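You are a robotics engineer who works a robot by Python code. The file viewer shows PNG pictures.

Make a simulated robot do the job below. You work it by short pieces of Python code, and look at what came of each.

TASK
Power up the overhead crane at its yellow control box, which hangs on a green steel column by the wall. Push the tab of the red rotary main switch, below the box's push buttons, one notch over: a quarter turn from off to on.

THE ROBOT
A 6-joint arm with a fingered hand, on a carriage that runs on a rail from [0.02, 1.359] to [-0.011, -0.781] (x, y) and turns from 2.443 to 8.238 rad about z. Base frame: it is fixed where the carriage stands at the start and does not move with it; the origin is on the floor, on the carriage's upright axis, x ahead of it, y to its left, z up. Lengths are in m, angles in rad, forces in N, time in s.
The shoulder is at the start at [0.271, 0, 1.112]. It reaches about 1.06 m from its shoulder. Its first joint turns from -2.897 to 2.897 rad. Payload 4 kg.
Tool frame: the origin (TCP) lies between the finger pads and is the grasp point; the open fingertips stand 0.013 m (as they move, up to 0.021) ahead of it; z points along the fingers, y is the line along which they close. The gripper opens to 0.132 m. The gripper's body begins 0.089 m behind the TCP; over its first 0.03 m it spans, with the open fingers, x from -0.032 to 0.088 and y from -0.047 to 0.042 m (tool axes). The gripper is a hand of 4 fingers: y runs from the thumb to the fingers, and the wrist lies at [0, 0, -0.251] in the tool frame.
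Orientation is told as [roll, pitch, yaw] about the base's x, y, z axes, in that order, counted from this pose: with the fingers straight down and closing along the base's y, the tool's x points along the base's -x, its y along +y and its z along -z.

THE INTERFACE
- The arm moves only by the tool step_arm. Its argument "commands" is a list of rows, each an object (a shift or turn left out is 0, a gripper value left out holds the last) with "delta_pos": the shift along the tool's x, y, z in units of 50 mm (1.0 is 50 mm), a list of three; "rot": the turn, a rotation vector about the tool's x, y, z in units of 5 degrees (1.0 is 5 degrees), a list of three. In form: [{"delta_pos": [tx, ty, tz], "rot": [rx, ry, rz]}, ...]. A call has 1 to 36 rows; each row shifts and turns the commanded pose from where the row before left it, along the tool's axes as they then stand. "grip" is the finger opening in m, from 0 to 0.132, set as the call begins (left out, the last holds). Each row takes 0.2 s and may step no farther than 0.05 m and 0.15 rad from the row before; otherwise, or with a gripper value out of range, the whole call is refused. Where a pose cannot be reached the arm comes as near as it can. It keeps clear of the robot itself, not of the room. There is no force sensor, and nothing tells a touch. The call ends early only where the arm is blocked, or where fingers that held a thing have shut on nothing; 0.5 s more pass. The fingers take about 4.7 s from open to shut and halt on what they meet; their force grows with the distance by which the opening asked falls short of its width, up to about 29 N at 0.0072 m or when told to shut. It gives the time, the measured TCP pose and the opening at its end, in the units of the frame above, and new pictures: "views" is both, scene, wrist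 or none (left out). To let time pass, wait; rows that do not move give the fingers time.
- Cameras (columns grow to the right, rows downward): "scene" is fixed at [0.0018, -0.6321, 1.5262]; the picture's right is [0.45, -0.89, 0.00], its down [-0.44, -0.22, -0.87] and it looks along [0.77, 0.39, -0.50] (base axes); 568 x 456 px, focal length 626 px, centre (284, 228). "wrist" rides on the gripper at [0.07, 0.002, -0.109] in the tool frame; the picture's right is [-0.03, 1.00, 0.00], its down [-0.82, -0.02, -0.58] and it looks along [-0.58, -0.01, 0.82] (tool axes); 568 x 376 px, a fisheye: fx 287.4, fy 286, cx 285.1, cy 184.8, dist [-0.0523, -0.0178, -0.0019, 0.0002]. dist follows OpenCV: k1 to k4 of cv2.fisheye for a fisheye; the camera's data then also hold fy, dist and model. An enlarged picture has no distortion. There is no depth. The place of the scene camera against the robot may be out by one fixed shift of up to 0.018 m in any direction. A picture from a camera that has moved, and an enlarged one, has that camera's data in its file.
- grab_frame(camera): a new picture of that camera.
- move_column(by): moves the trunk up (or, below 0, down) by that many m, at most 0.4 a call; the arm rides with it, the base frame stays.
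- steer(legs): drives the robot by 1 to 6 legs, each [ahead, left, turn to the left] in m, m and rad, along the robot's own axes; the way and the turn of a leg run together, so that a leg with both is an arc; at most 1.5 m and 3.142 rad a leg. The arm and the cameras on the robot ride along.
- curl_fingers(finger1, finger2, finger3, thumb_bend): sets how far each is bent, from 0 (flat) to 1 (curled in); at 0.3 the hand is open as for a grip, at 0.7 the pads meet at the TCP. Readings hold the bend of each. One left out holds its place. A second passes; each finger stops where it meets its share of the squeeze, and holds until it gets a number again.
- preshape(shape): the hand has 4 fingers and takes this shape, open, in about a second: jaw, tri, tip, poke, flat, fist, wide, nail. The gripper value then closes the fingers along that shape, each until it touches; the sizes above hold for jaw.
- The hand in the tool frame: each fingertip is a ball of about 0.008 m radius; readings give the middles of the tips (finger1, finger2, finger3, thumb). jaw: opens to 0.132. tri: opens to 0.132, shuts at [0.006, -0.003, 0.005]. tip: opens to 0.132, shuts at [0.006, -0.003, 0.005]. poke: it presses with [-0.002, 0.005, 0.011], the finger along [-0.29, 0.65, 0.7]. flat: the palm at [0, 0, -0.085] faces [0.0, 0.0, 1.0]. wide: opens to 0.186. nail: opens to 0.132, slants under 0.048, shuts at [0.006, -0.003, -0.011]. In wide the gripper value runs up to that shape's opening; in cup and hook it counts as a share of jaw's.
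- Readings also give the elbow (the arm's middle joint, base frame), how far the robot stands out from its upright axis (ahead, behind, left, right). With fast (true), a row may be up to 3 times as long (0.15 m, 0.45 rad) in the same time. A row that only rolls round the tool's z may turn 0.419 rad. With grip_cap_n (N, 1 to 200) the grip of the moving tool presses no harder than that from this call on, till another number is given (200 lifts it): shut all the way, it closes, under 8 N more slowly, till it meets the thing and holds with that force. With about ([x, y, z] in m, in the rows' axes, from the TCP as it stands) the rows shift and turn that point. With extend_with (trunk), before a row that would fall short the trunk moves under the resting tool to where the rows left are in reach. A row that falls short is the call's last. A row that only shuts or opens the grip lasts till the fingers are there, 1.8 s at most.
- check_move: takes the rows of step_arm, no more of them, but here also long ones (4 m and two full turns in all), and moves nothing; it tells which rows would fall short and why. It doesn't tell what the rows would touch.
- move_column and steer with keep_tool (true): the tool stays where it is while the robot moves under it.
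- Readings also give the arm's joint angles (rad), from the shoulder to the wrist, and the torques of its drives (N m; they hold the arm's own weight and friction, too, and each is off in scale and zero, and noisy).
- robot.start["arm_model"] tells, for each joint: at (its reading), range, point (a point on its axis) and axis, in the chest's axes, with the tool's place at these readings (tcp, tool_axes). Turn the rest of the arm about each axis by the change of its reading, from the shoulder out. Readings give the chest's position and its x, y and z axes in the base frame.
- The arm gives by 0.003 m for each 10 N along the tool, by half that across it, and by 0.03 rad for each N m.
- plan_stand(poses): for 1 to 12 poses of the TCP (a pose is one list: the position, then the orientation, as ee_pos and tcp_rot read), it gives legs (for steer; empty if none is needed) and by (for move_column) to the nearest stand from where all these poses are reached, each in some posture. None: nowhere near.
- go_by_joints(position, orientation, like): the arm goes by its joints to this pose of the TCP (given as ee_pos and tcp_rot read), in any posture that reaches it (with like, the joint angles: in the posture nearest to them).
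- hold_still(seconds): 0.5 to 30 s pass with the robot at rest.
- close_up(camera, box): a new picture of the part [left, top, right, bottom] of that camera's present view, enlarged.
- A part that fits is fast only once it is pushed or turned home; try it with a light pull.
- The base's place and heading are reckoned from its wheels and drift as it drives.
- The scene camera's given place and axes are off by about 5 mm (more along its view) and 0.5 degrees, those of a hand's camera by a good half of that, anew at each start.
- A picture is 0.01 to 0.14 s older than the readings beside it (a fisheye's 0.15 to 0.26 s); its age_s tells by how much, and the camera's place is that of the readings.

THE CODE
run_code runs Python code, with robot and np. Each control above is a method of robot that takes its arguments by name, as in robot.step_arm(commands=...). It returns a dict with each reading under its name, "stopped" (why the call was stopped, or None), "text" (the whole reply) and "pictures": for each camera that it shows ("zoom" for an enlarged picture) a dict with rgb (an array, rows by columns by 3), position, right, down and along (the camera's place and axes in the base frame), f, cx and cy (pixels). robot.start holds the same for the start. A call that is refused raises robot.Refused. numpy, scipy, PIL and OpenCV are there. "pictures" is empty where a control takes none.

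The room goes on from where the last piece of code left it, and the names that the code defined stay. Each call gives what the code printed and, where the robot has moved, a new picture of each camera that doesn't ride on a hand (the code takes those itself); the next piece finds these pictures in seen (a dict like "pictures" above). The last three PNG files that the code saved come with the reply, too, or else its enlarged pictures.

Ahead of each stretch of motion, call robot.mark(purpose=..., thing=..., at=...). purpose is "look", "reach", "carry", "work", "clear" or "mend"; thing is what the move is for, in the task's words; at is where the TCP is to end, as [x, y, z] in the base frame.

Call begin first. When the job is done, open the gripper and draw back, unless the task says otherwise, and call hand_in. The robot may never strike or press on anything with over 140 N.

Request:
begin()

```text
The code runs in /workdir/runs/start0.
t: 0.0
ee_pos: [0.3943, -0.2848, 1.2439]
tcp_rot: [-0.001, 0.0, -0.001]
grip_width: 0.1322
shape: jaw
bend: [0.3, 0.3, 0.3, 0.3]
fingertips: [[0.0181, 0.0739, 0.0046], [-0.0178, 0.0739, 0.0052], [-0.0176, -0.0743, 0.0049], [0.0187, -0.0739, 0.0047]]
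joint angles: [1.164, -0.251, 0.0, 2.028, 0.0, 1.365, -2.735]
joint torques: [0.23, -4.82, 0.55, -9.0, -0.04, 0.03, -0.03]
elbow: [0.2452, 0.0599, 1.5335]
trunk travel left (down, up): [-0.428, 0.2]
robot x, y, heading: [0.0007, -0.001, 0.002]
stands out: [0.446, 0.3, 1.591, 1.013]
chest position: [0.2716, 0.0009, 1.1131]
chest axes: [[1.0, 0.0, 0.0], [0.0, 1.0, 0.0], [0.0, 0.0, 1.0]]
at 0 s; pictures: scene
```

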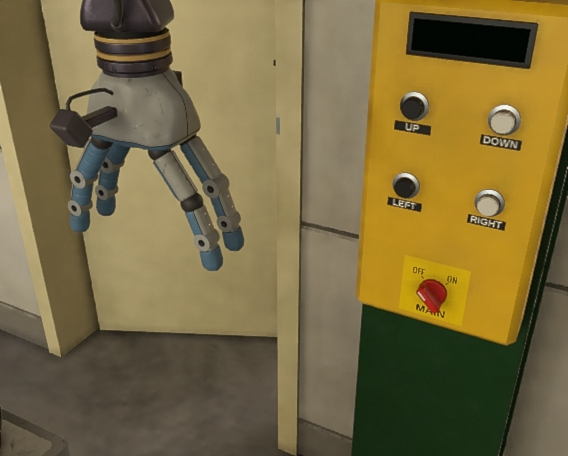

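```python
from PIL import Image
import json
print({k:v for k,v in robot.start.items() if k not in('pictures',)})
r=robot.close_up(camera='scene',box=[385,245,480,335])
z=r['pictures']['zoom']; print({k:v for k,v in z.items() if k!='rgb'}, z['rgb'].shape)
Image.fromarray(z['rgb']).save('z1.png')
r=robot.grab_frame(camera='wrist')
w=r['pictures']['wrist']; print({k:v for k,v in w.items() if k!='rgb'})
Image.fromarray(w['rgb']).save('w0.png')
s=robot.start['pictures']['scene']; print({k:v for k,v in s.items() if k!='rgb'})
Image.fromarray(s['rgb']).resize((1136,912),Image.LANCZOS).save('s0.png')
```

```text
{'stopped': None, 'text': 't: 0.0\nee_pos: [0.3943, -0.2848, 1.2439]\ntcp_rot: [-0.001, 0.0, -0.001]\ngrip_width: 0.1322\nshape: jaw\nbend: [0.3, 0.3, 0.3, 0.3]\nfingertips: [[0.0181, 0.0739, 0.0046], [-0.0178, 0.0739, 0.0052], [-0.0176, -0.0743, 0.0049], [0.0187, -0.0739, 0.0047]]\njoint angles: [1.164, -0.251, 0.0, 2.028, 0.0, 1.365, -2.735]\njoint torques: [0.23, -4.82, 0.55, -9.0, -0.04, 0.03, -0.03]\nelbow: [0.2452, 0.0599, 1.5335]\ntrunk travel left (down, up): [-0.428, 0.2]\nrobot x, y, heading: [0.0007, -0.001, 0.002]\nstands out: [0.446, 0.3, 1.591, 1.013]\nchest position: [0.2716, 0.0009, 1.1131]\nchest axes: [[1.0, 0.0, 0.0], [0.0, 1.0, 0.0], [0.0, 0.0, 1.0]]', 't': 0.0, 'ee_pos': [0.3943, -0.2848, 1.2439], 'tcp_rot': [-0.001, 0.0, -0.001], 'grip_width': 0.1322, 'shape': 'jaw', 'bend': [0.3, 0.3, 0.3, 0.3], 'fingertips': [[0.0181, 0.0739, 0.0046], [-0.0178, 0.0739, 0.0052], [-0.0176, -0.0743, 0.0049], [0.0187, -0.0739, 0.0047]], 'joint angles': [1.164, -0.251, 0.0, 2.028, 0.0, 1.365, -2.735], 'joint torques': [0.23, -4.82, 0.55, -9.0, -0.04, 0.03, -0.03], 'elbow': [0.2452, 0.0599, 1.5335], 'trunk travel left (down, up)': [-0.428, 0.2], 'robot x, y, heading':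 [0.0007, -0.001, 0.002], 'stands out': [0.446, 0.3, 1.591, 1.013], 'chest position': [0.2716, 0.0009, 1.1131], 'chest axes': [[1.0, 0.0, 0.0], [0.0, 1.0, 0.0], [0.0, 0.0, 1.0]], 'arm_model': {'at': [1.16344, -0.25168, 0.0, 2.02842, 0.0, 1.36485, -2.73423], 'range': [[-2.86234, 2.86234], [-1.46608, 2.05949], [0.0, 0.0], [0.03491, 2.56563], [-2.86234, 2.86234], [-2.00713, 2.00713], [-3.00197, 3.00197]], 'point': [[0.0, 0.0, -0.1625], [0.0, 0.0, 0.0], [-0.0125, 0.0291, 0.1232], [-0.0265, 0.0613, 0.4206], [0.0234, -0.0543, 0.4352], [0.1226, -0.2841, 0.3829], [0.1226, -0.2841, 0.3129]], 'axis': [[0.0, 0.0, -1.0], [0.9182, 0.3961, 0.0], [0.0, 0.0, 0.0], [0.9182, 0.3961, 0.0], [0.3878, -0.8988, -0.2045], [0.9182, 0.3961, 0.0], [0.0, 0.0, -1.0]], 'slides': [False, False, False, False, False, False, False], 'tcp': [0.1226, -0.2841, 0.1316], 'tool_axes': [[-1.0, 0.0001, 0.0], [0.0001, 1.0, 0.0], [0.0, 0.0, -1.0]]}}
{'position': array([ 0.0018, -0.6321,  1.5262]), 'right': array([ 0.4507, -0.8927,  0.    ]), 'down': array([-0.4435, -0.2239, -0.8679]), 'along': array([ 0.7747,  0.3912, -0.4968]), 'f': 3173.9, 'cx': -468.4, 'cy': -86.1, 'age_s': 0.082} (456, 568, 3)
{'position': array([ 0.3254, -0.2823,  1.3517]), 'right': array([ 2.370e-02,  9.997e-01, -2.000e-04]), 'down': array([ 0.8162, -0.0192,  0.5774]), 'along': array([ 0.5773, -0.0139, -0.8164]), 'f': 287.4, 'cx': 285.1, 'cy': 184.8, 'fy': 286.0, 'dist': array([-0.0523, -0.0178, -0.0019,  0.0002]), 'model': 'fisheye', 'age_s': 0.22}
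{'position': array([ 0.0018, -0.6321,  1.5262]), 'right': array([ 0.4507, -0.8927,  0.    ]), 'down': array([-0.4435, -0.2239, -0.8679]), 'along': array([ 0.7747,  0.3912, -0.4968]), 'f': 626.4, 'cx': 284.0, 'cy': 228.0, 'age_s': 0.082}
at 0 s; pictures: z1.png, w0.png, s0.png
```

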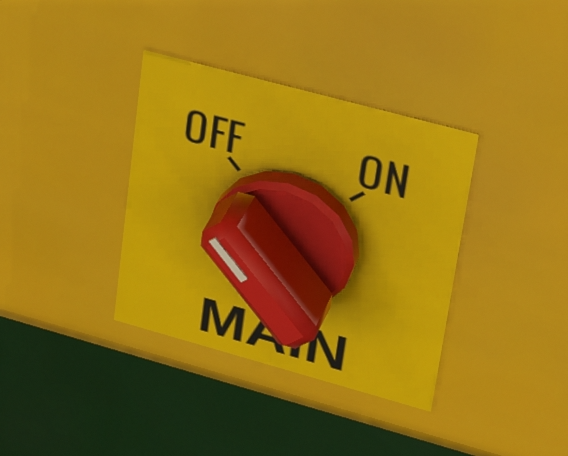

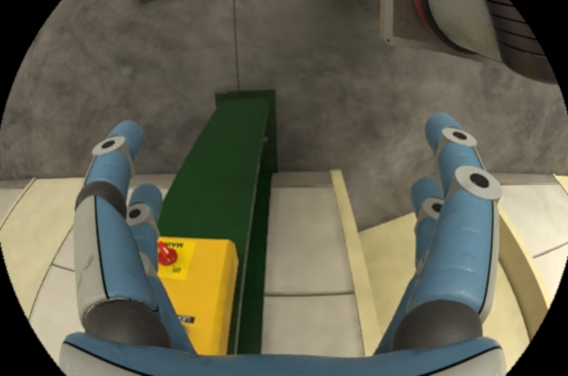

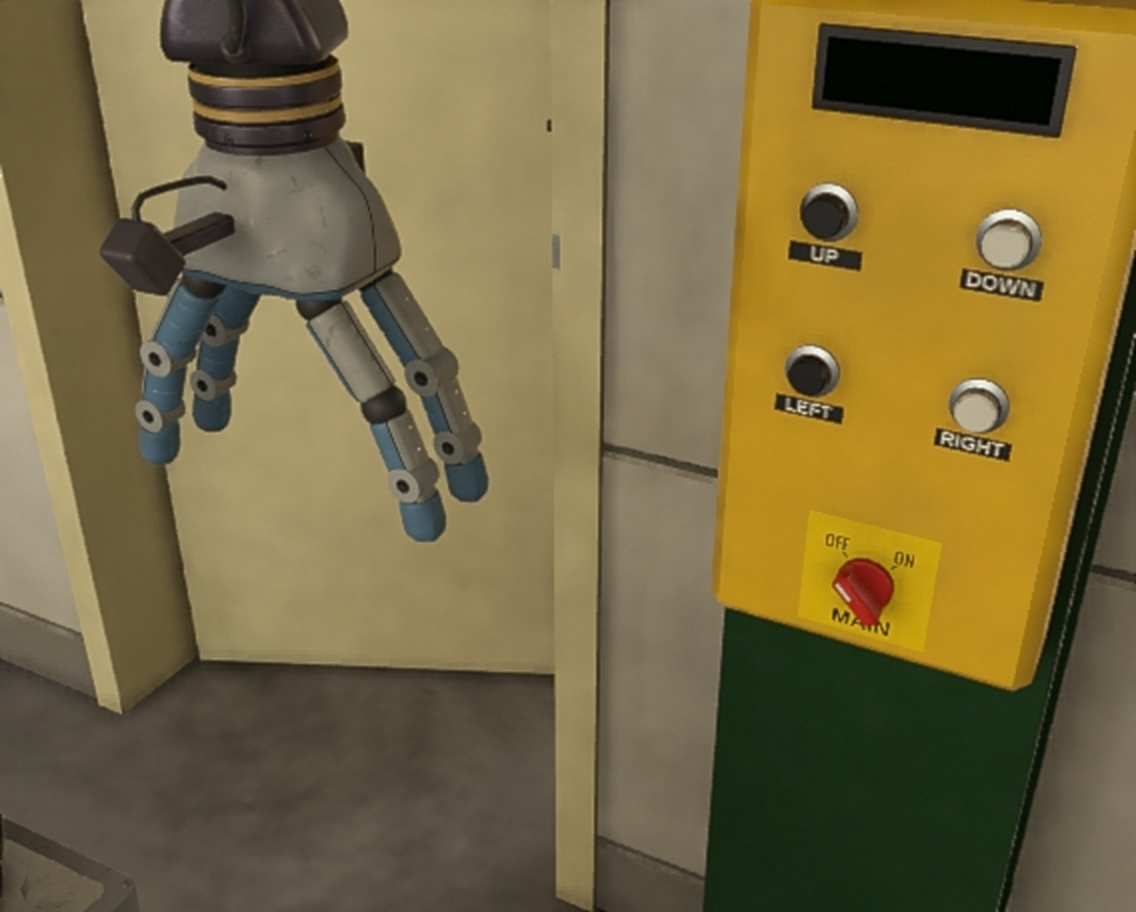

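```python
z1=z
r=robot.close_up(camera='wrist',box=[135,220,255,340])
z2=r['pictures']['zoom']; print({k:v for k,v in z2.items() if k!='rgb'}, z2['rgb'].shape)
Image.fromarray(z2['rgb']).resize((z2['rgb'].shape[1]*2,z2['rgb'].shape[0]*2),Image.LANCZOS).save('z2.png')
r=robot.close_up(camera='wrist',box=[140,230,200,290])
z3=r['pictures']['zoom']; print({k:v for k,v in z3.items() if k!='rgb'}, z3['rgb'].shape)
Image.fromarray(z3['rgb']).resize((z3['rgb'].shape[1]*2,z3['rgb'].shape[0]*2),Image.LANCZOS).save('z3.png')
Image.fromarray(z1['rgb']).resize((1136,912),Image.LANCZOS).save('z1.png')
```

```text
{'position': array([ 0.3254, -0.2823,  1.3517]), 'right': array([ 2.370e-02,  9.997e-01, -2.000e-04]), 'down': array([ 0.8162, -0.0192,  0.5774]), 'along': array([ 0.5773, -0.0139, -0.8164]), 'f': 955.9, 'cx': 664.9, 'cy': -118.8, 'age_s': 0.22} (568, 568, 3)
{'position': array([ 0.3254, -0.2823,  1.3517]), 'right': array([ 2.370e-02,  9.997e-01, -2.000e-04]), 'down': array([ 0.8162, -0.0192,  0.5774]), 'along': array([ 0.5773, -0.0139, -0.8164]), 'f': 1942.6, 'cx': 1169.6, 'cy': -303.0, 'age_s': 0.22} (568, 568, 3)
at 0 s; pictures: z2.png, z3.png, z1.png
```

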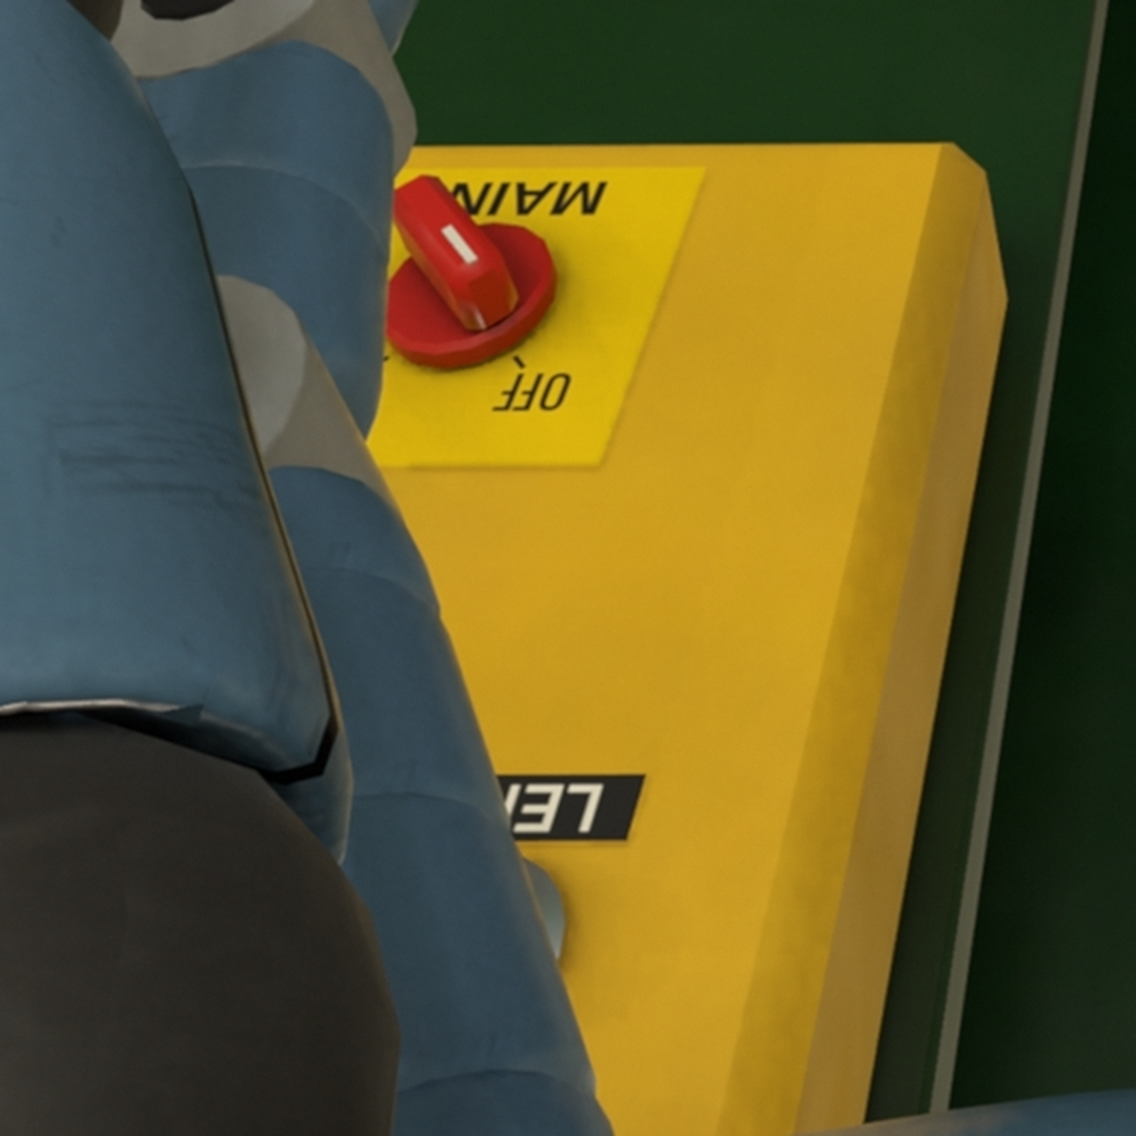

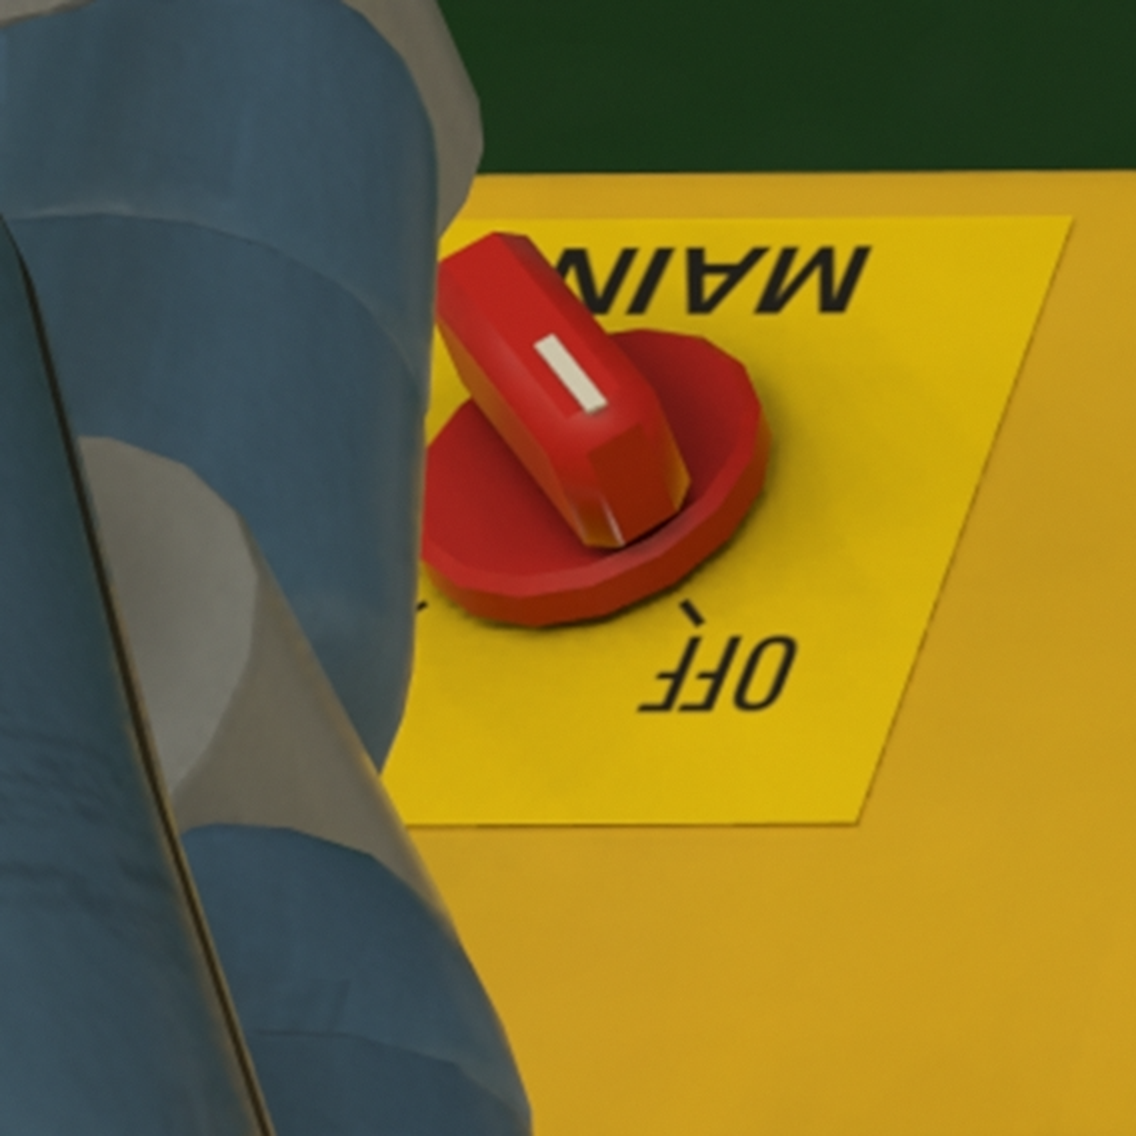

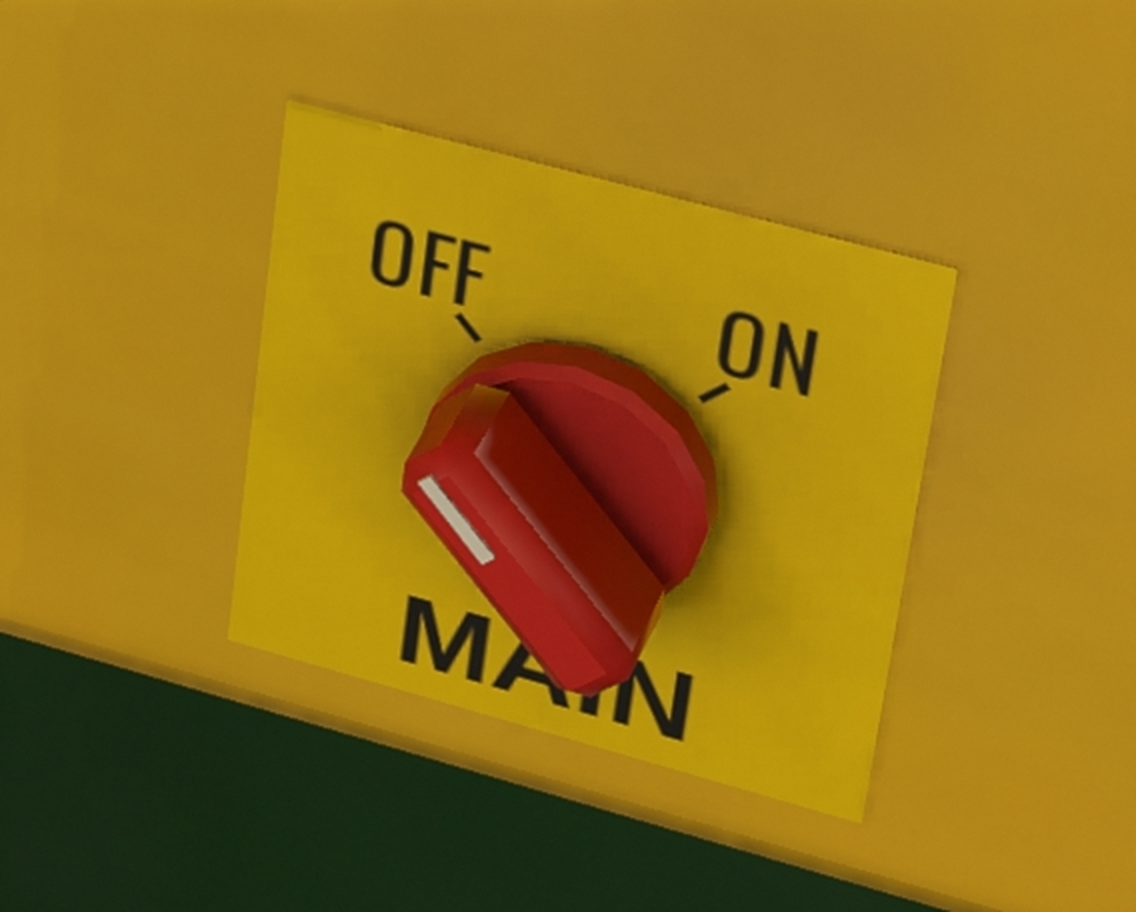

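```python
def ray(p,u,v):
    d=p['along']+p['right']*(u-p['cx'])/p['f']+p['down']*(v-p['cy'])/p.get('fy',p['f'])
    return np.array(p['position']),d/np.linalg.norm(d)
def tri(rs):
    A=np.zeros((3,3));b=np.zeros(3)
    for o,d in rs:
        M=np.eye(3)-np.outer(d,d);A+=M;b+=M@o
    x=np.linalg.solve(A,b)
    return x,[float(np.linalg.norm(np.cross(x-o,d))) for o,d in rs]
def proj(p,x):
    d=np.array(x)-p['position'];return np.array([p['cx']+p['f']*(d@p['right'])/(d@p['along']),p['cy']+p.get('fy',p['f'])*(d@p['down'])/(d@p['along'])])
np.set_printoptions(precision=4,suppress=True)
C={'TL':((287,100),(859,823)),'BL':((229,638),(1073,216)),'to':((459,315),(699,624)),'ti':((479,340),(683,603)),'so':((425,479),(596,408)),'si':((488,561),(544,339))}
P={}
for k,(a,b) in C.items():
    x,e=tri([ray(z1,a[0]/2,a[1]/2),ray(z3,b[0]/2,b[1]/2)]);P[k]=x;print(k,x,e)
def onplane(p,u,v,x0,n):
    o,d=ray(p,u,v);return o+d*((x0-o)@n)/(d@n)
# heading of panel from horizontal lines
for nm,p,a,b in [('z1 top',z1,(287,100),(957,268)),('z1 bot',z1,(229,638),(862,823)),('z3 top',z3,(859,823),(410,826)),('z2 bot',z2,(945,143),(415,147)),('disp',s,(820,24),(1076,45)),('bottom',s,(720,603),(1014,690))]:
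    n=np.cross(ray(p,a[0]/2,a[1]/2)[1],ray(p,b[0]/2,b[1]/2)[1]);h=np.cross(n,[0,0,1]);h/=np.linalg.norm(h);print(nm,h)
```

```text
TL [ 0.7042 -0.4581  1.0846] [0.003028451535798411, 0.0030284515357981703]
BL [ 0.7049 -0.4582  0.9947] [0.0015507875626300592, 0.0015507875626301212]
to [ 0.7021 -0.4845  1.0594] [0.0025789362524958953, 0.0025789362524961256]
ti [ 0.7022 -0.4875  1.0563] [0.0025748915251046457, 0.0025748915251047584]
so [ 0.6704 -0.4896  1.0545] [0.0020841587882275735, 0.0020841587882278554]
si [ 0.6697 -0.499   1.045 ] [0.0019072845224133903, 0.0019072845224134432]
z1 top [ 0.0037  1.     -0.    ]
z1 bot [ 0.0127  0.9999 -0.    ]
z3 top [ 0.0124  0.9999 -0.    ]
z2 bot [ 0.0127  0.9999 -0.    ]
disp [-0.0465  0.9989  0.    ]
bottom [ 0.0131  0.9999 -0.    ]
at 0 s; pictures: none, as the robot has not moved
```

```python
n=np.array([1,-0.013,0]);n/=np.linalg.norm(n)
x0=np.array([0.7035,-0.47,1.05]);xt=np.array([0.6705,-0.495,1.05])
for nm,p,pts in [('z1',z1,{'TL':(287,100),'TR':(957,268),'BL':(229,638),'BR':(862,823),'offo':(459,315),'offi':(479,340),'ono':(727,386),'oni':(701,400)}),('z3',z3,{'TL':(859,823),'BL':(1073,216),'offo':(699,624),'offi':(683,603),'oni':(426,604)})]:
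    for k,a in pts.items(): print(nm,k,onplane(p,a[0]/2,a[1]/2,x0,n))
for nm,p,pts in [('z1',z1,{'so':(425,479),'si':(488,561),'a':(403,488),'b':(568,690),'c':(600,692),'d':(634,652),'e':(476,452),'f':(410,460)}),('z3',z3,{'so':(596,408),'si':(544,339),'a':(497,233),'b':(440,265),'c':(590,455),'d':(640,425)})]:
    for k,a in pts.items(): print(nm,'top',k,onplane(p,a[0]/2,a[1]/2,xt,n))
import cv2
def rect(p,x,cy=-0.504,cz=1.04,half=0.06,N=600):
    ys=cy+np.linspace(half,-half,N);zs=cz+np.linspace(half,-half,N)
    Y,Z=np.meshgrid(ys,zs);X=x+0.013*(Y-cy)
    D=np.stack([X,Y,Z],-1)-p['position']
    u=p['cx']+p['f']*(D@p['right'])/(D@p['along']);v=p['cy']+p['f']*(D@p['down'])/(D@p['along'])
    im=cv2.remap(p['rgb'],u.astype('f4')-.5,v.astype('f4')-.5,cv2.INTER_CUBIC)
    for i in range(0,N,50):
        im[i,::4]=255;im[::4,i]=255
    return im
Image.fromarray(np.vstack([np.hstack([rect(z1,0.703),rect(z3,0.703)]),np.hstack([rect(z1,0.6705),rect(z3,0.6705)])])).save('r.png')
```

```text
z1 TL [ 0.7037 -0.4576  1.0814]
z1 TR [ 0.7025 -0.5449  1.0819]
z1 BL [ 0.7037 -0.458   0.9937]
z1 BR [ 0.7025 -0.5453  0.9938]
z1 offo [ 0.7033 -0.4836  1.0555]
z1 offi [ 0.7033 -0.4867  1.0525]
z1 ono [ 0.7029 -0.5192  1.0556]
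z1 oni [ 0.7029 -0.5162  1.0525]
z3 TL [ 0.7037 -0.4573  1.0886]
z3 BL [ 0.7037 -0.4575  0.9979]
z3 offo [ 0.7033 -0.4846  1.0617]
z3 offi [ 0.7033 -0.4875  1.0587]
z3 oni [ 0.7029 -0.5181  1.0586]
z1 top so [ 0.6706 -0.489   1.0518]
z1 top si [ 0.6705 -0.4983  1.0421]
z1 top a [ 0.6706 -0.4864  1.0495]
z1 top b [ 0.6703 -0.5107  1.0259]
z1 top c [ 0.6702 -0.5147  1.027 ]
z1 top d [ 0.6702 -0.5182  1.0346]
z1 top e [ 0.6705 -0.495   1.058 ]
z1 top f [ 0.6706 -0.4868  1.054 ]
z3 top so [ 0.6706 -0.4892  1.057 ]
z3 top si [ 0.6704 -0.4991  1.0468]
z3 top a [ 0.6703 -0.5109  1.0304]
z3 top b [ 0.6702 -0.5158  1.0353]
z3 top c [ 0.6706 -0.4875  1.0637]
z3 top d [ 0.6707 -0.4833  1.0595]
at 0 s; pictures: r.png
```

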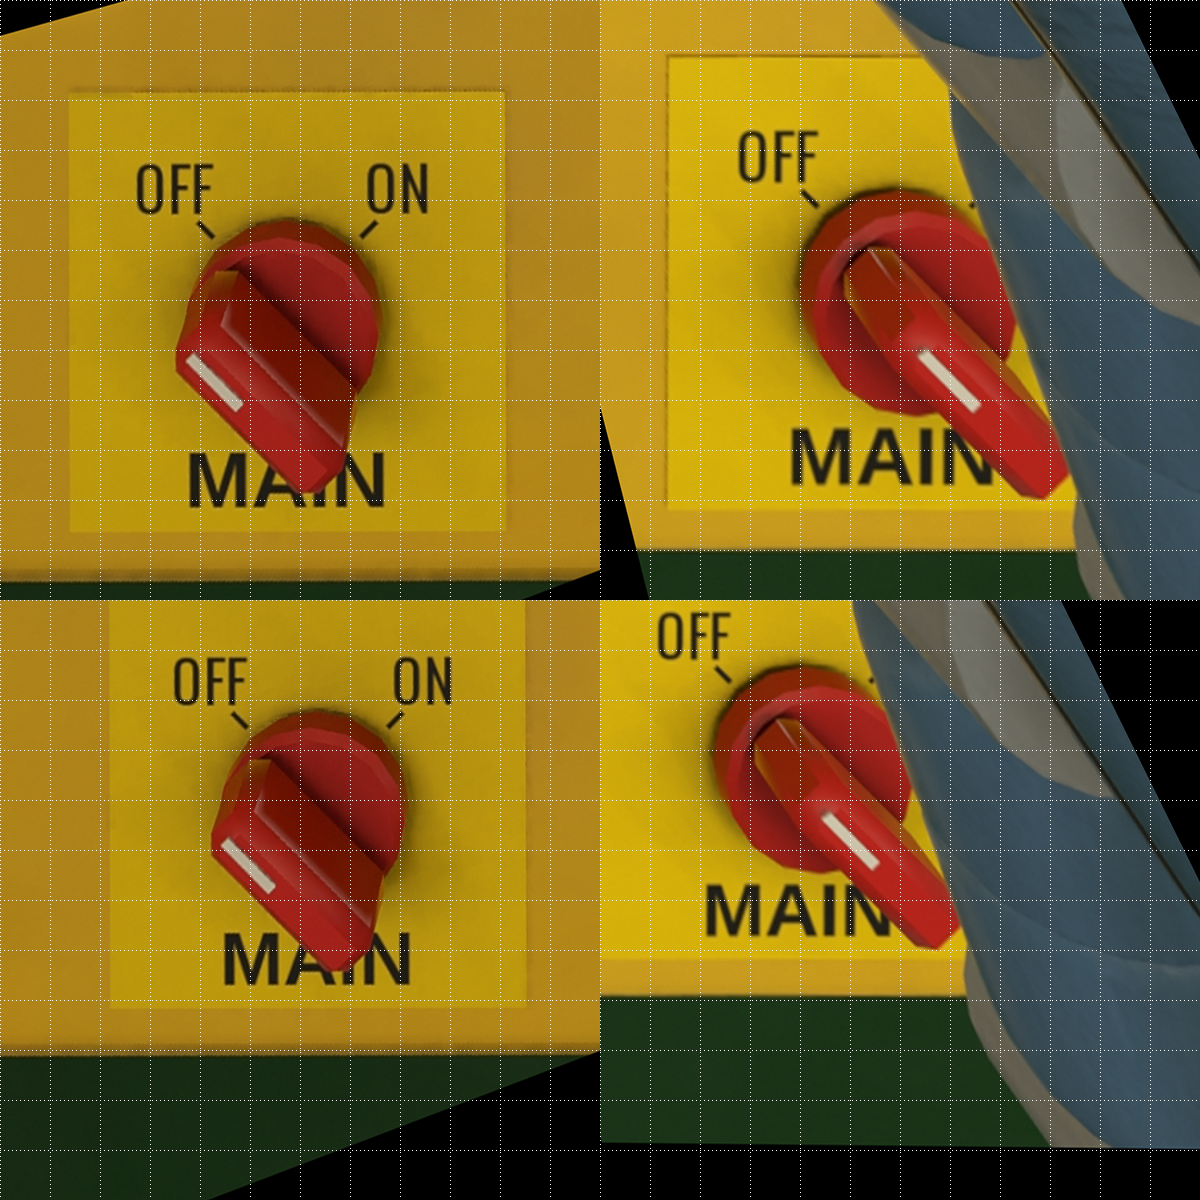

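```python
from scipy.spatial.transform import Rotation as Ro, Slerp
from scipy.optimize import least_squares
am=robot.start['arm_model']; chest=np.array(robot.start['chest position'])
R0=np.diag([-1.,1,-1])
def Rof(rpy): return Ro.from_euler('xyz',rpy).as_matrix()@R0
def rpyof(R): return Ro.from_matrix(R@R0.T).as_euler('xyz')
def fk(q):
    R=np.eye(3);t=np.zeros(3)
    for i in range(7):
        a=np.array(am['axis'][i]);
        if np.linalg.norm(a)<.5: continue
        a=a/np.linalg.norm(a);p=np.array(am['point'][i]);Ri=Ro.from_rotvec(a*(q[i]-am['at'][i])).as_matrix()
        t=t+R@(p-Ri@p);R=R@Ri
    return chest+t+R@np.array(am['tcp']),R@np.array(am['tool_axes']).T
def ik(p,R,q0):
    def f(q):
        a,b=fk(q);return np.r_[a-p,0.3*Ro.from_matrix(b@R.T).as_rotvec(),1e-4*(q-q0)]
    r=least_squares(f,q0);return r.x,np.linalg.norm(r.fun[:6])
ey=np.cross([0,0,1],n);ez=np.array([0,0,1.])
def Rtool(ang,sg=-1):
    # ang: pointer angle clockwise from up as seen by robot
    d=np.cos(ang)*ez-np.sin(ang)*ey
    x=sg*d;return np.column_stack([x,np.cross(n,x),n])
def path(p0,Ra,p1,Rb,N,ease=True):
    sl=Slerp([0,1],Ro.from_matrix([Ra,Rb]));out=[]
    for i in range(1,N+1):
        u=i/N
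        if ease:u=0.5*u+0.5*(3*u*u-2*u**3)
        u=min(u,1)
        out.append((p0+(p1-p0)*u,sl(u).as_matrix()))
    return out
def rows(p0,Ra,poses):
    out=[]
    for p,R in poses:
        out.append({'delta_pos':(Ra.T@(p-p0)/0.05).tolist(),'rot':(Ro.from_matrix(Ra.T@R).as_rotvec()/np.radians(5)).tolist()});p0,Ra=p,R
    return out
st=robot.start
pc=np.array(st['ee_pos']);Rc=Rof(st['tcp_rot'])
pre=np.array([0.58,-0.499,1.044])
for sg in(-1,1):
    q=np.array(st['joint angles']);print(sg)
    for p,R in path(pc,Rc,pre,Rtool(-np.pi/4,sg),10)+[(np.array([0.675,-.5,1.044]),Rtool(a,sg)) for a in np.radians([-45,0,45,50])]:
        q,e=ik(p,R,q);print(q,round(e,4))
# fingertips in the scene picture
r=robot.close_up(camera='scene',box=[50,130,270,290]);zf=r['pictures']['zoom']
im=cv2.resize(zf['rgb'],None,fx=2,fy=2,interpolation=cv2.INTER_CUBIC)
for t in st['fingertips']:
    X=pc+Rc@np.array(t);uv=proj(zf,X)*2;rad=2*zf['f']*0.008/((X-zf['position'])@zf['along']);print(uv,rad)
    cv2.circle(im,tuple(int(round(a)) for a in uv),int(rad),(255,0,0),1)
Image.fromarray(im).save('f.png')
```

```text
-1
[ 1.2058 -0.2458  0.      2.0633  0.0789  1.2544 -2.8364] 0.0
[ 1.2642 -0.2319  0.      2.1154  0.2136  1.1151 -3.007 ] 0.0
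[ 1.3332 -0.1941  0.      2.1784  0.4248  0.9723 -3.2705] 0.0
[ 1.4011 -0.1176  0.      2.2402  0.727   0.8721 -3.6447] 0.0
[ 1.4549  0.0069  0.      2.283   1.0782  0.8663 -4.0894] 0.0
[ 1.4867  0.1741  0.      2.289   1.3711  0.9655 -4.4935] 0.0
[ 1.496   0.361   0.      2.2496  1.5486  1.124  -4.7861] 0.0
[ 1.4885  0.539   0.      2.1719  1.6353  1.2884 -4.9731] 0.0
[ 1.4725  0.6872  0.      2.0763  1.6734  1.4272 -5.0831] 0.0
[ 1.4562  0.7934  0.      1.9892  1.6903  1.526  -5.1416] 0.0
[ 1.274   0.8163 -0.      1.9232  1.8572  1.4512 -5.1131] 0.0
[ 1.274   0.8163 -0.      1.9232  1.8572  1.4512 -4.3277] 0.0
[ 1.274   0.8163 -0.      1.9232  1.8572  1.4512 -3.5423] 0.0
[ 1.274   0.8163 -0.      1.9232  1.8572  1.4512 -3.455 ] 0.0
1
[ 1.2158 -0.1536  0.      1.9836  0.0894  1.3957 -2.6917] 0.0
[ 1.2782 -0.0288 -0.      1.9287  0.213   1.4425 -2.6261] 0.0
[ 1.3431  0.1124  0.      1.875   0.3642  1.4923 -2.539 ] 0.0
[ 1.4033  0.2568  0.      1.8356  0.5384  1.5328 -2.4357] 0.0
[ 1.4526  0.3929  0.      1.8206  0.731   1.5544 -2.3271] 0.0
[ 1.4864  0.5131  0.      1.8334  0.9364  1.5555 -2.2268] 0.0
[ 1.5015  0.6137  0.      1.8684  1.1479  1.544  -2.1448] 0.0
[ 1.4977  0.6938  0.      1.9139  1.3554  1.5316 -2.0827] 0.0
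[ 1.4794  0.7537  0.      1.9573  1.5434  1.5257 -2.0356] 0.0
[ 1.4562  0.7934  0.      1.9892  1.6903  1.526  -2.    ] 0.0
[ 1.274   0.8163  0.      1.9232  1.8572  1.4512 -1.9715] 0.0
[ 1.274   0.8163 -0.      1.9232  1.8572  1.4512 -1.1861] 0.0
[ 1.274   0.8163 -0.      1.9232  1.8572  1.4512 -0.4007] 0.0
[ 1.274   0.8163 -0.      1.9232  1.8572  1.4512 -0.3134] 0.0
[ 86.195  487.6908] 43.31191260246086
[220.4212 410.8513] 41.36662462997527
[872.3024 584.5375] 45.63167518874082
[754.3108 681.3665] 48.00622590803975
at 0 s; pictures: f.png
```

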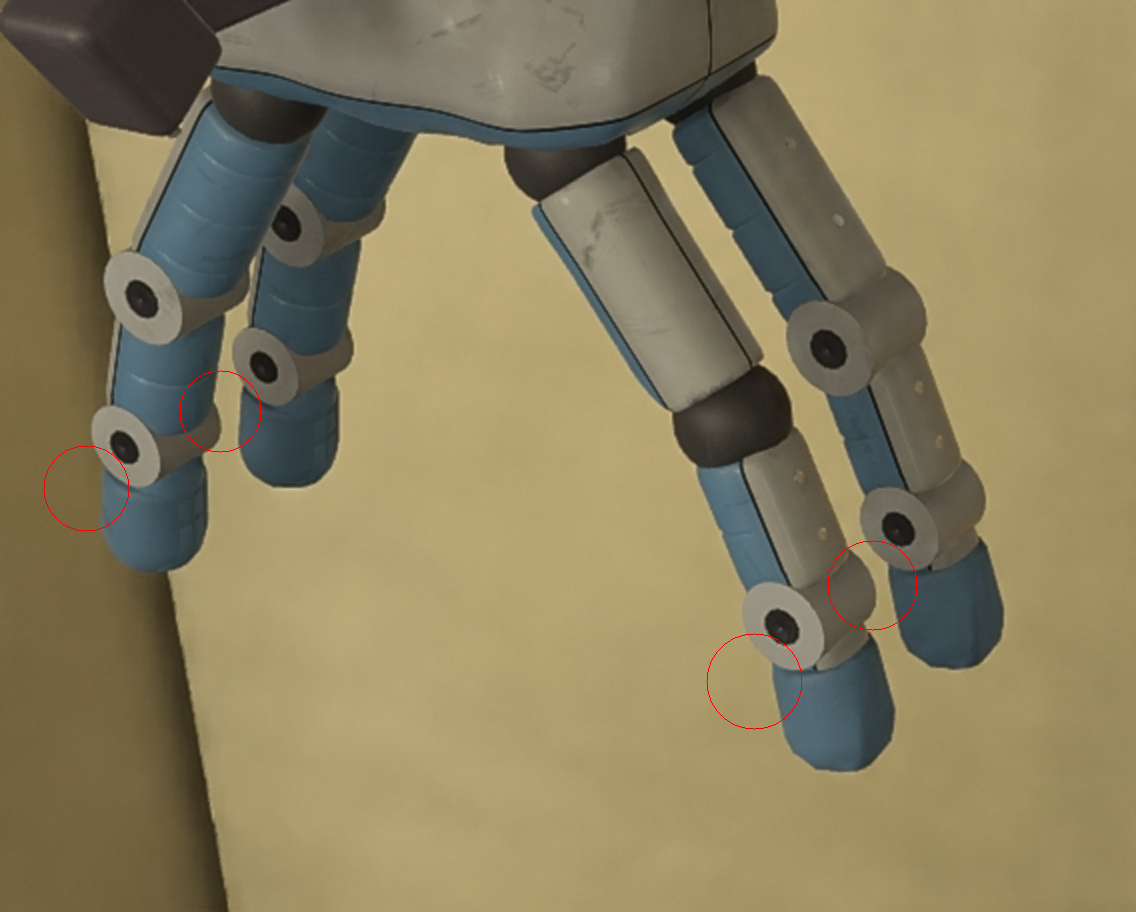

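```python
def adj(p,dt,dr):
    R=Ro.from_rotvec(dr).as_matrix();q=dict(p);q['position']=p['position']+dt
    for k in('right','down','along'):q[k]=R@p[k]
    return q
tipsuv=np.array([(155,524),(289,442),(953,619),(841,719)])/2
keys=list(C)
def f(v):
    res=[v[0:3]/0.010,v[3:6]/0.005,v[6:9]/0.002,v[9:12]/0.003]
    a=adj(z1,v[0:3],v[3:6]);b=adj(z3,v[6:9],v[9:12]);c=adj(zf,v[0:3],v[3:6])
    for i,k in enumerate(keys):
        X=v[12+3*i:15+3*i];res+=[(proj(a,X)-np.array(C[k][0])/2)/1.,(proj(b,X)-np.array(C[k][1])/2)/1.]
    for t,uv in zip(st['fingertips'],tipsuv): res.append((proj(c,pc+Rc@np.array(t))-uv)/3)
    X=v[12:].reshape(-1,3)
    res.append((X[1:4]-X[0])@n/0.0003);res.append([(X[4]-X[5])@n/0.0003])
    return np.concatenate(res)
sol=least_squares(f,np.r_[np.zeros(12),np.concatenate([P[k] for k in keys])],x_scale=0.001)
v=sol.x;print(v[:12],sol.cost);X=v[12:].reshape(-1,3);print(X)
print(np.sqrt(np.diag(np.linalg.inv(sol.jac.T@sol.jac)))[12:15])
sadj=v[:6].copy()
a=adj(z1,v[0:3],v[3:6])
cs=[onplane(a,u/2,w_/2,X[0],n) for u,w_ in[(287,100),(957,268),(229,638),(862,823)]]
ctr=np.mean(cs,0);print(ctr,np.array(cs))
pre=ctr-n*0.095
poses=path(pc,Rc,pre,Rtool(-np.pi/4,1),22)
rw=rows(pc,Rc,poses);print(max(np.linalg.norm(r['rot']) for r in rw)*np.radians(5),max(np.linalg.norm(r['delta_pos']) for r in rw))
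print(robot.check_move(commands=rw)['text'])
```

```text
[-0.0024  0.0138  0.0028  0.0016 -0.0032  0.0014 -0.0002 -0.0014 -0.0029
 -0.0004  0.0018 -0.0007] 4.958710720759694
[[ 0.6788 -0.448   1.1018]
 [ 0.6788 -0.4482  1.0169]
 [ 0.6783 -0.4733  1.0768]
 [ 0.6784 -0.4762  1.0739]
 [ 0.6482 -0.4781  1.072 ]
 [ 0.648  -0.4872  1.0625]]
[0.005  0.0018 0.0034]
[ 0.6782 -0.4903  1.0594] [[ 0.6788 -0.448   1.1016]
 [ 0.6777 -0.5324  1.102 ]
 [ 0.6788 -0.4483  1.0171]
 [ 0.6777 -0.5327  1.0171]]
0.1476185826832216 0.37876406577706145
every row is in reach
fingertips at the last pose, as now bent (base frame): [[0.588, -0.528, 1.124], [0.587, -0.553, 1.099], [0.589, -0.448, 0.994], [0.589, -0.423, 1.02]]
at 0 s; pictures: scene
```

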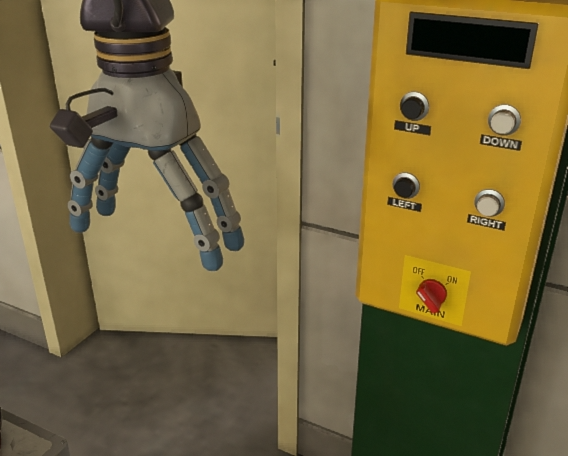

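```python
pre=ctr-n*0.085
Rg=Rtool(-np.pi/4,1)
rw=rows(pc,Rc,path(pc,Rc,pre,Rg,23))
robot.mark(purpose='reach',thing='tab of the red rotary main switch',at=pre.tolist())
r=robot.step_arm(commands=rw,grip=0.04,views='both');print(r['text']);last=r
pcmd,Rcmd=pre.copy(),Rg.copy()
w1=r['pictures']['wrist'];Image.fromarray(w1['rgb']).resize((1136,752),Image.LANCZOS).save('w1.png')
```

```text
t: 5.2
ee_pos: [0.5926, -0.4881, 1.0595]
tcp_rot: [1.568, 0.786, -1.584]
grip_width: 0.0384
shape: jaw
bend: [0.58, 0.58, 0.58, 0.58]
fingertips: [[0.0174, 0.0283, 0.0053], [-0.0181, 0.0279, 0.0051], [-0.018, -0.0275, 0.005], [0.0186, -0.0283, 0.0048]]
joint angles: [1.428, 0.749, 0.0, 2.026, 1.717, 1.513, -1.993]
joint torques: [0.49, -24.42, 0.43, -4.06, 0.41, 1.11, -0.06]
elbow: [0.3182, -0.314, 1.3968]
joints allow a turn about the tool's z of: [4.887, -0.873]
trunk travel left (down, up): [-0.428, 0.2]
robot x, y, heading: [0.0007, -0.001, 0.002]
stands out: [0.61, 0.3, 1.591, 1.013]
chest position: [0.2716, 0.0009, 1.1131]
chest axes: [[1.0, 0.0, 0.0], [0.0, 1.0, 0.0], [0.0, 0.0, 1.0]]
at 5 s; pictures: scene, w1.png
```

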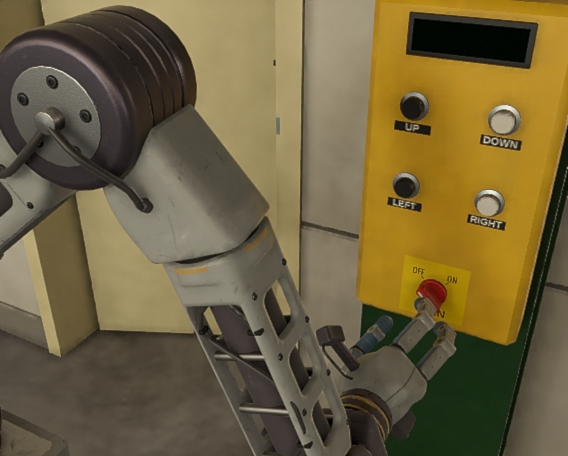

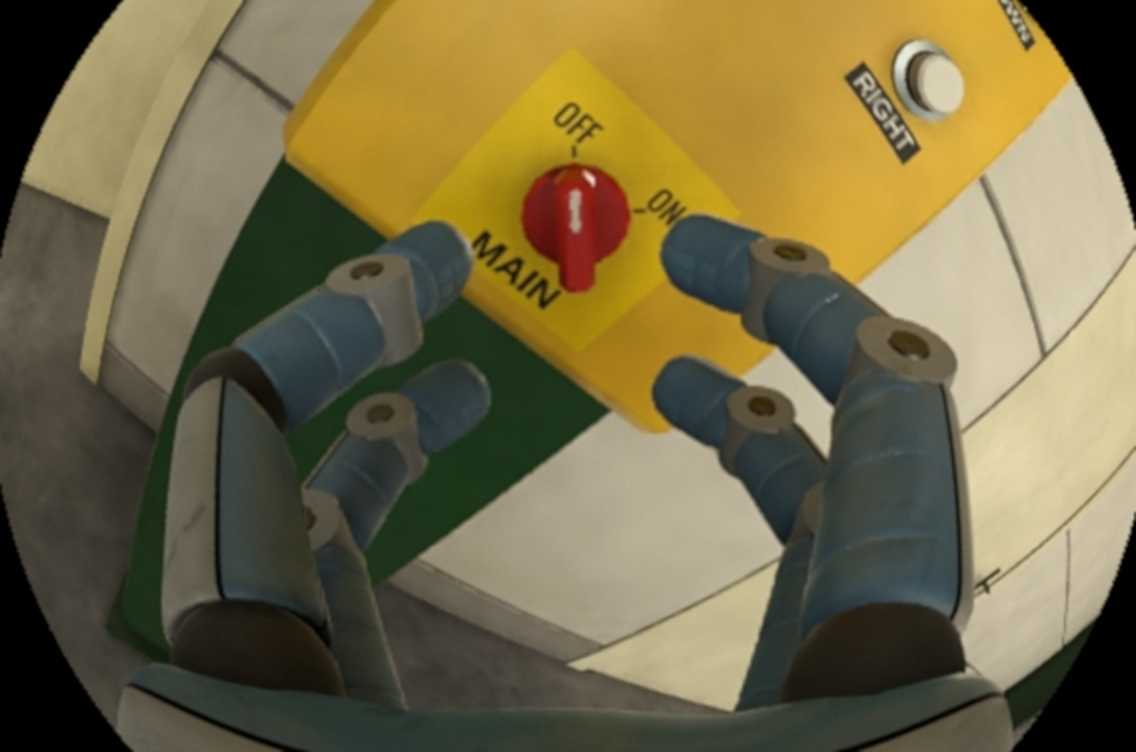

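```python
r=robot.close_up(camera='wrist',box=[195,10,385,200]);z4=r['pictures']['zoom'];print({k:v for k,v in z4.items() if k!='rgb'}, z4['rgb'].shape)
im=cv2.resize(z4['rgb'],None,fx=2,fy=2,interpolation=cv2.INTER_CUBIC)
for Xp in list(X)+cs:
    uv=proj(z4,Xp)*2;print(uv);cv2.circle(im,tuple(int(round(a)) for a in uv),3,(0,0,255),1)
Image.fromarray(im).save('z4.png')
r=robot.close_up(camera='wrist',box=[180,70,400,260]);z5=r['pictures']['zoom']
im=cv2.resize(z5['rgb'],None,fx=2,fy=2,interpolation=cv2.INTER_CUBIC)
p1=np.array(last['ee_pos']);R1=Rof(last['tcp_rot'])
for t in [[.018,.028,.005],[-.018,.028,.005],[-.018,-.028,.005],[.018,-.028,.005]]:
    Xp=p1+R1@np.array(t);uv=proj(z5,Xp)*2;rad=2*z5['f']*0.008/((Xp-z5['position'])@z5['along']);print(uv,rad)
    cv2.circle(im,tuple(int(round(a)) for a in uv),int(rad),(255,0,0),1)
Image.fromarray(im).save('z5.png')
```

```text
{'position': array([ 0.4857, -0.4404,  1.1094]), 'right': array([-0.0107, -0.725 ,  0.6887]), 'down': array([-0.5852, -0.554 , -0.5922]), 'along': array([ 0.8109, -0.4093, -0.4183]), 'f': 683.5, 'cx': 267.2, 'cy': 528.8, 'age_s': 0.209} (568, 568, 3)
[519.0714 182.427 ]
[120.4853 686.359 ]
[529.5451 497.0303]
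[530.0546 528.578 ]
[532.71   620.6198]
[533.5012 726.0672]
[517.9554 183.9535]
[948.5872 660.7651]
[121.6281 685.9732]
[ 541.8406 1019.172 ]
[825.2358 412.3493] 86.17087643448755
[791.3733 721.4768] 73.48462536077328
[278.3052 732.9166] 73.15600826995868
[223.8792 427.3735] 85.71935014465502
at 5 s; pictures: z4.png, z5.png
```

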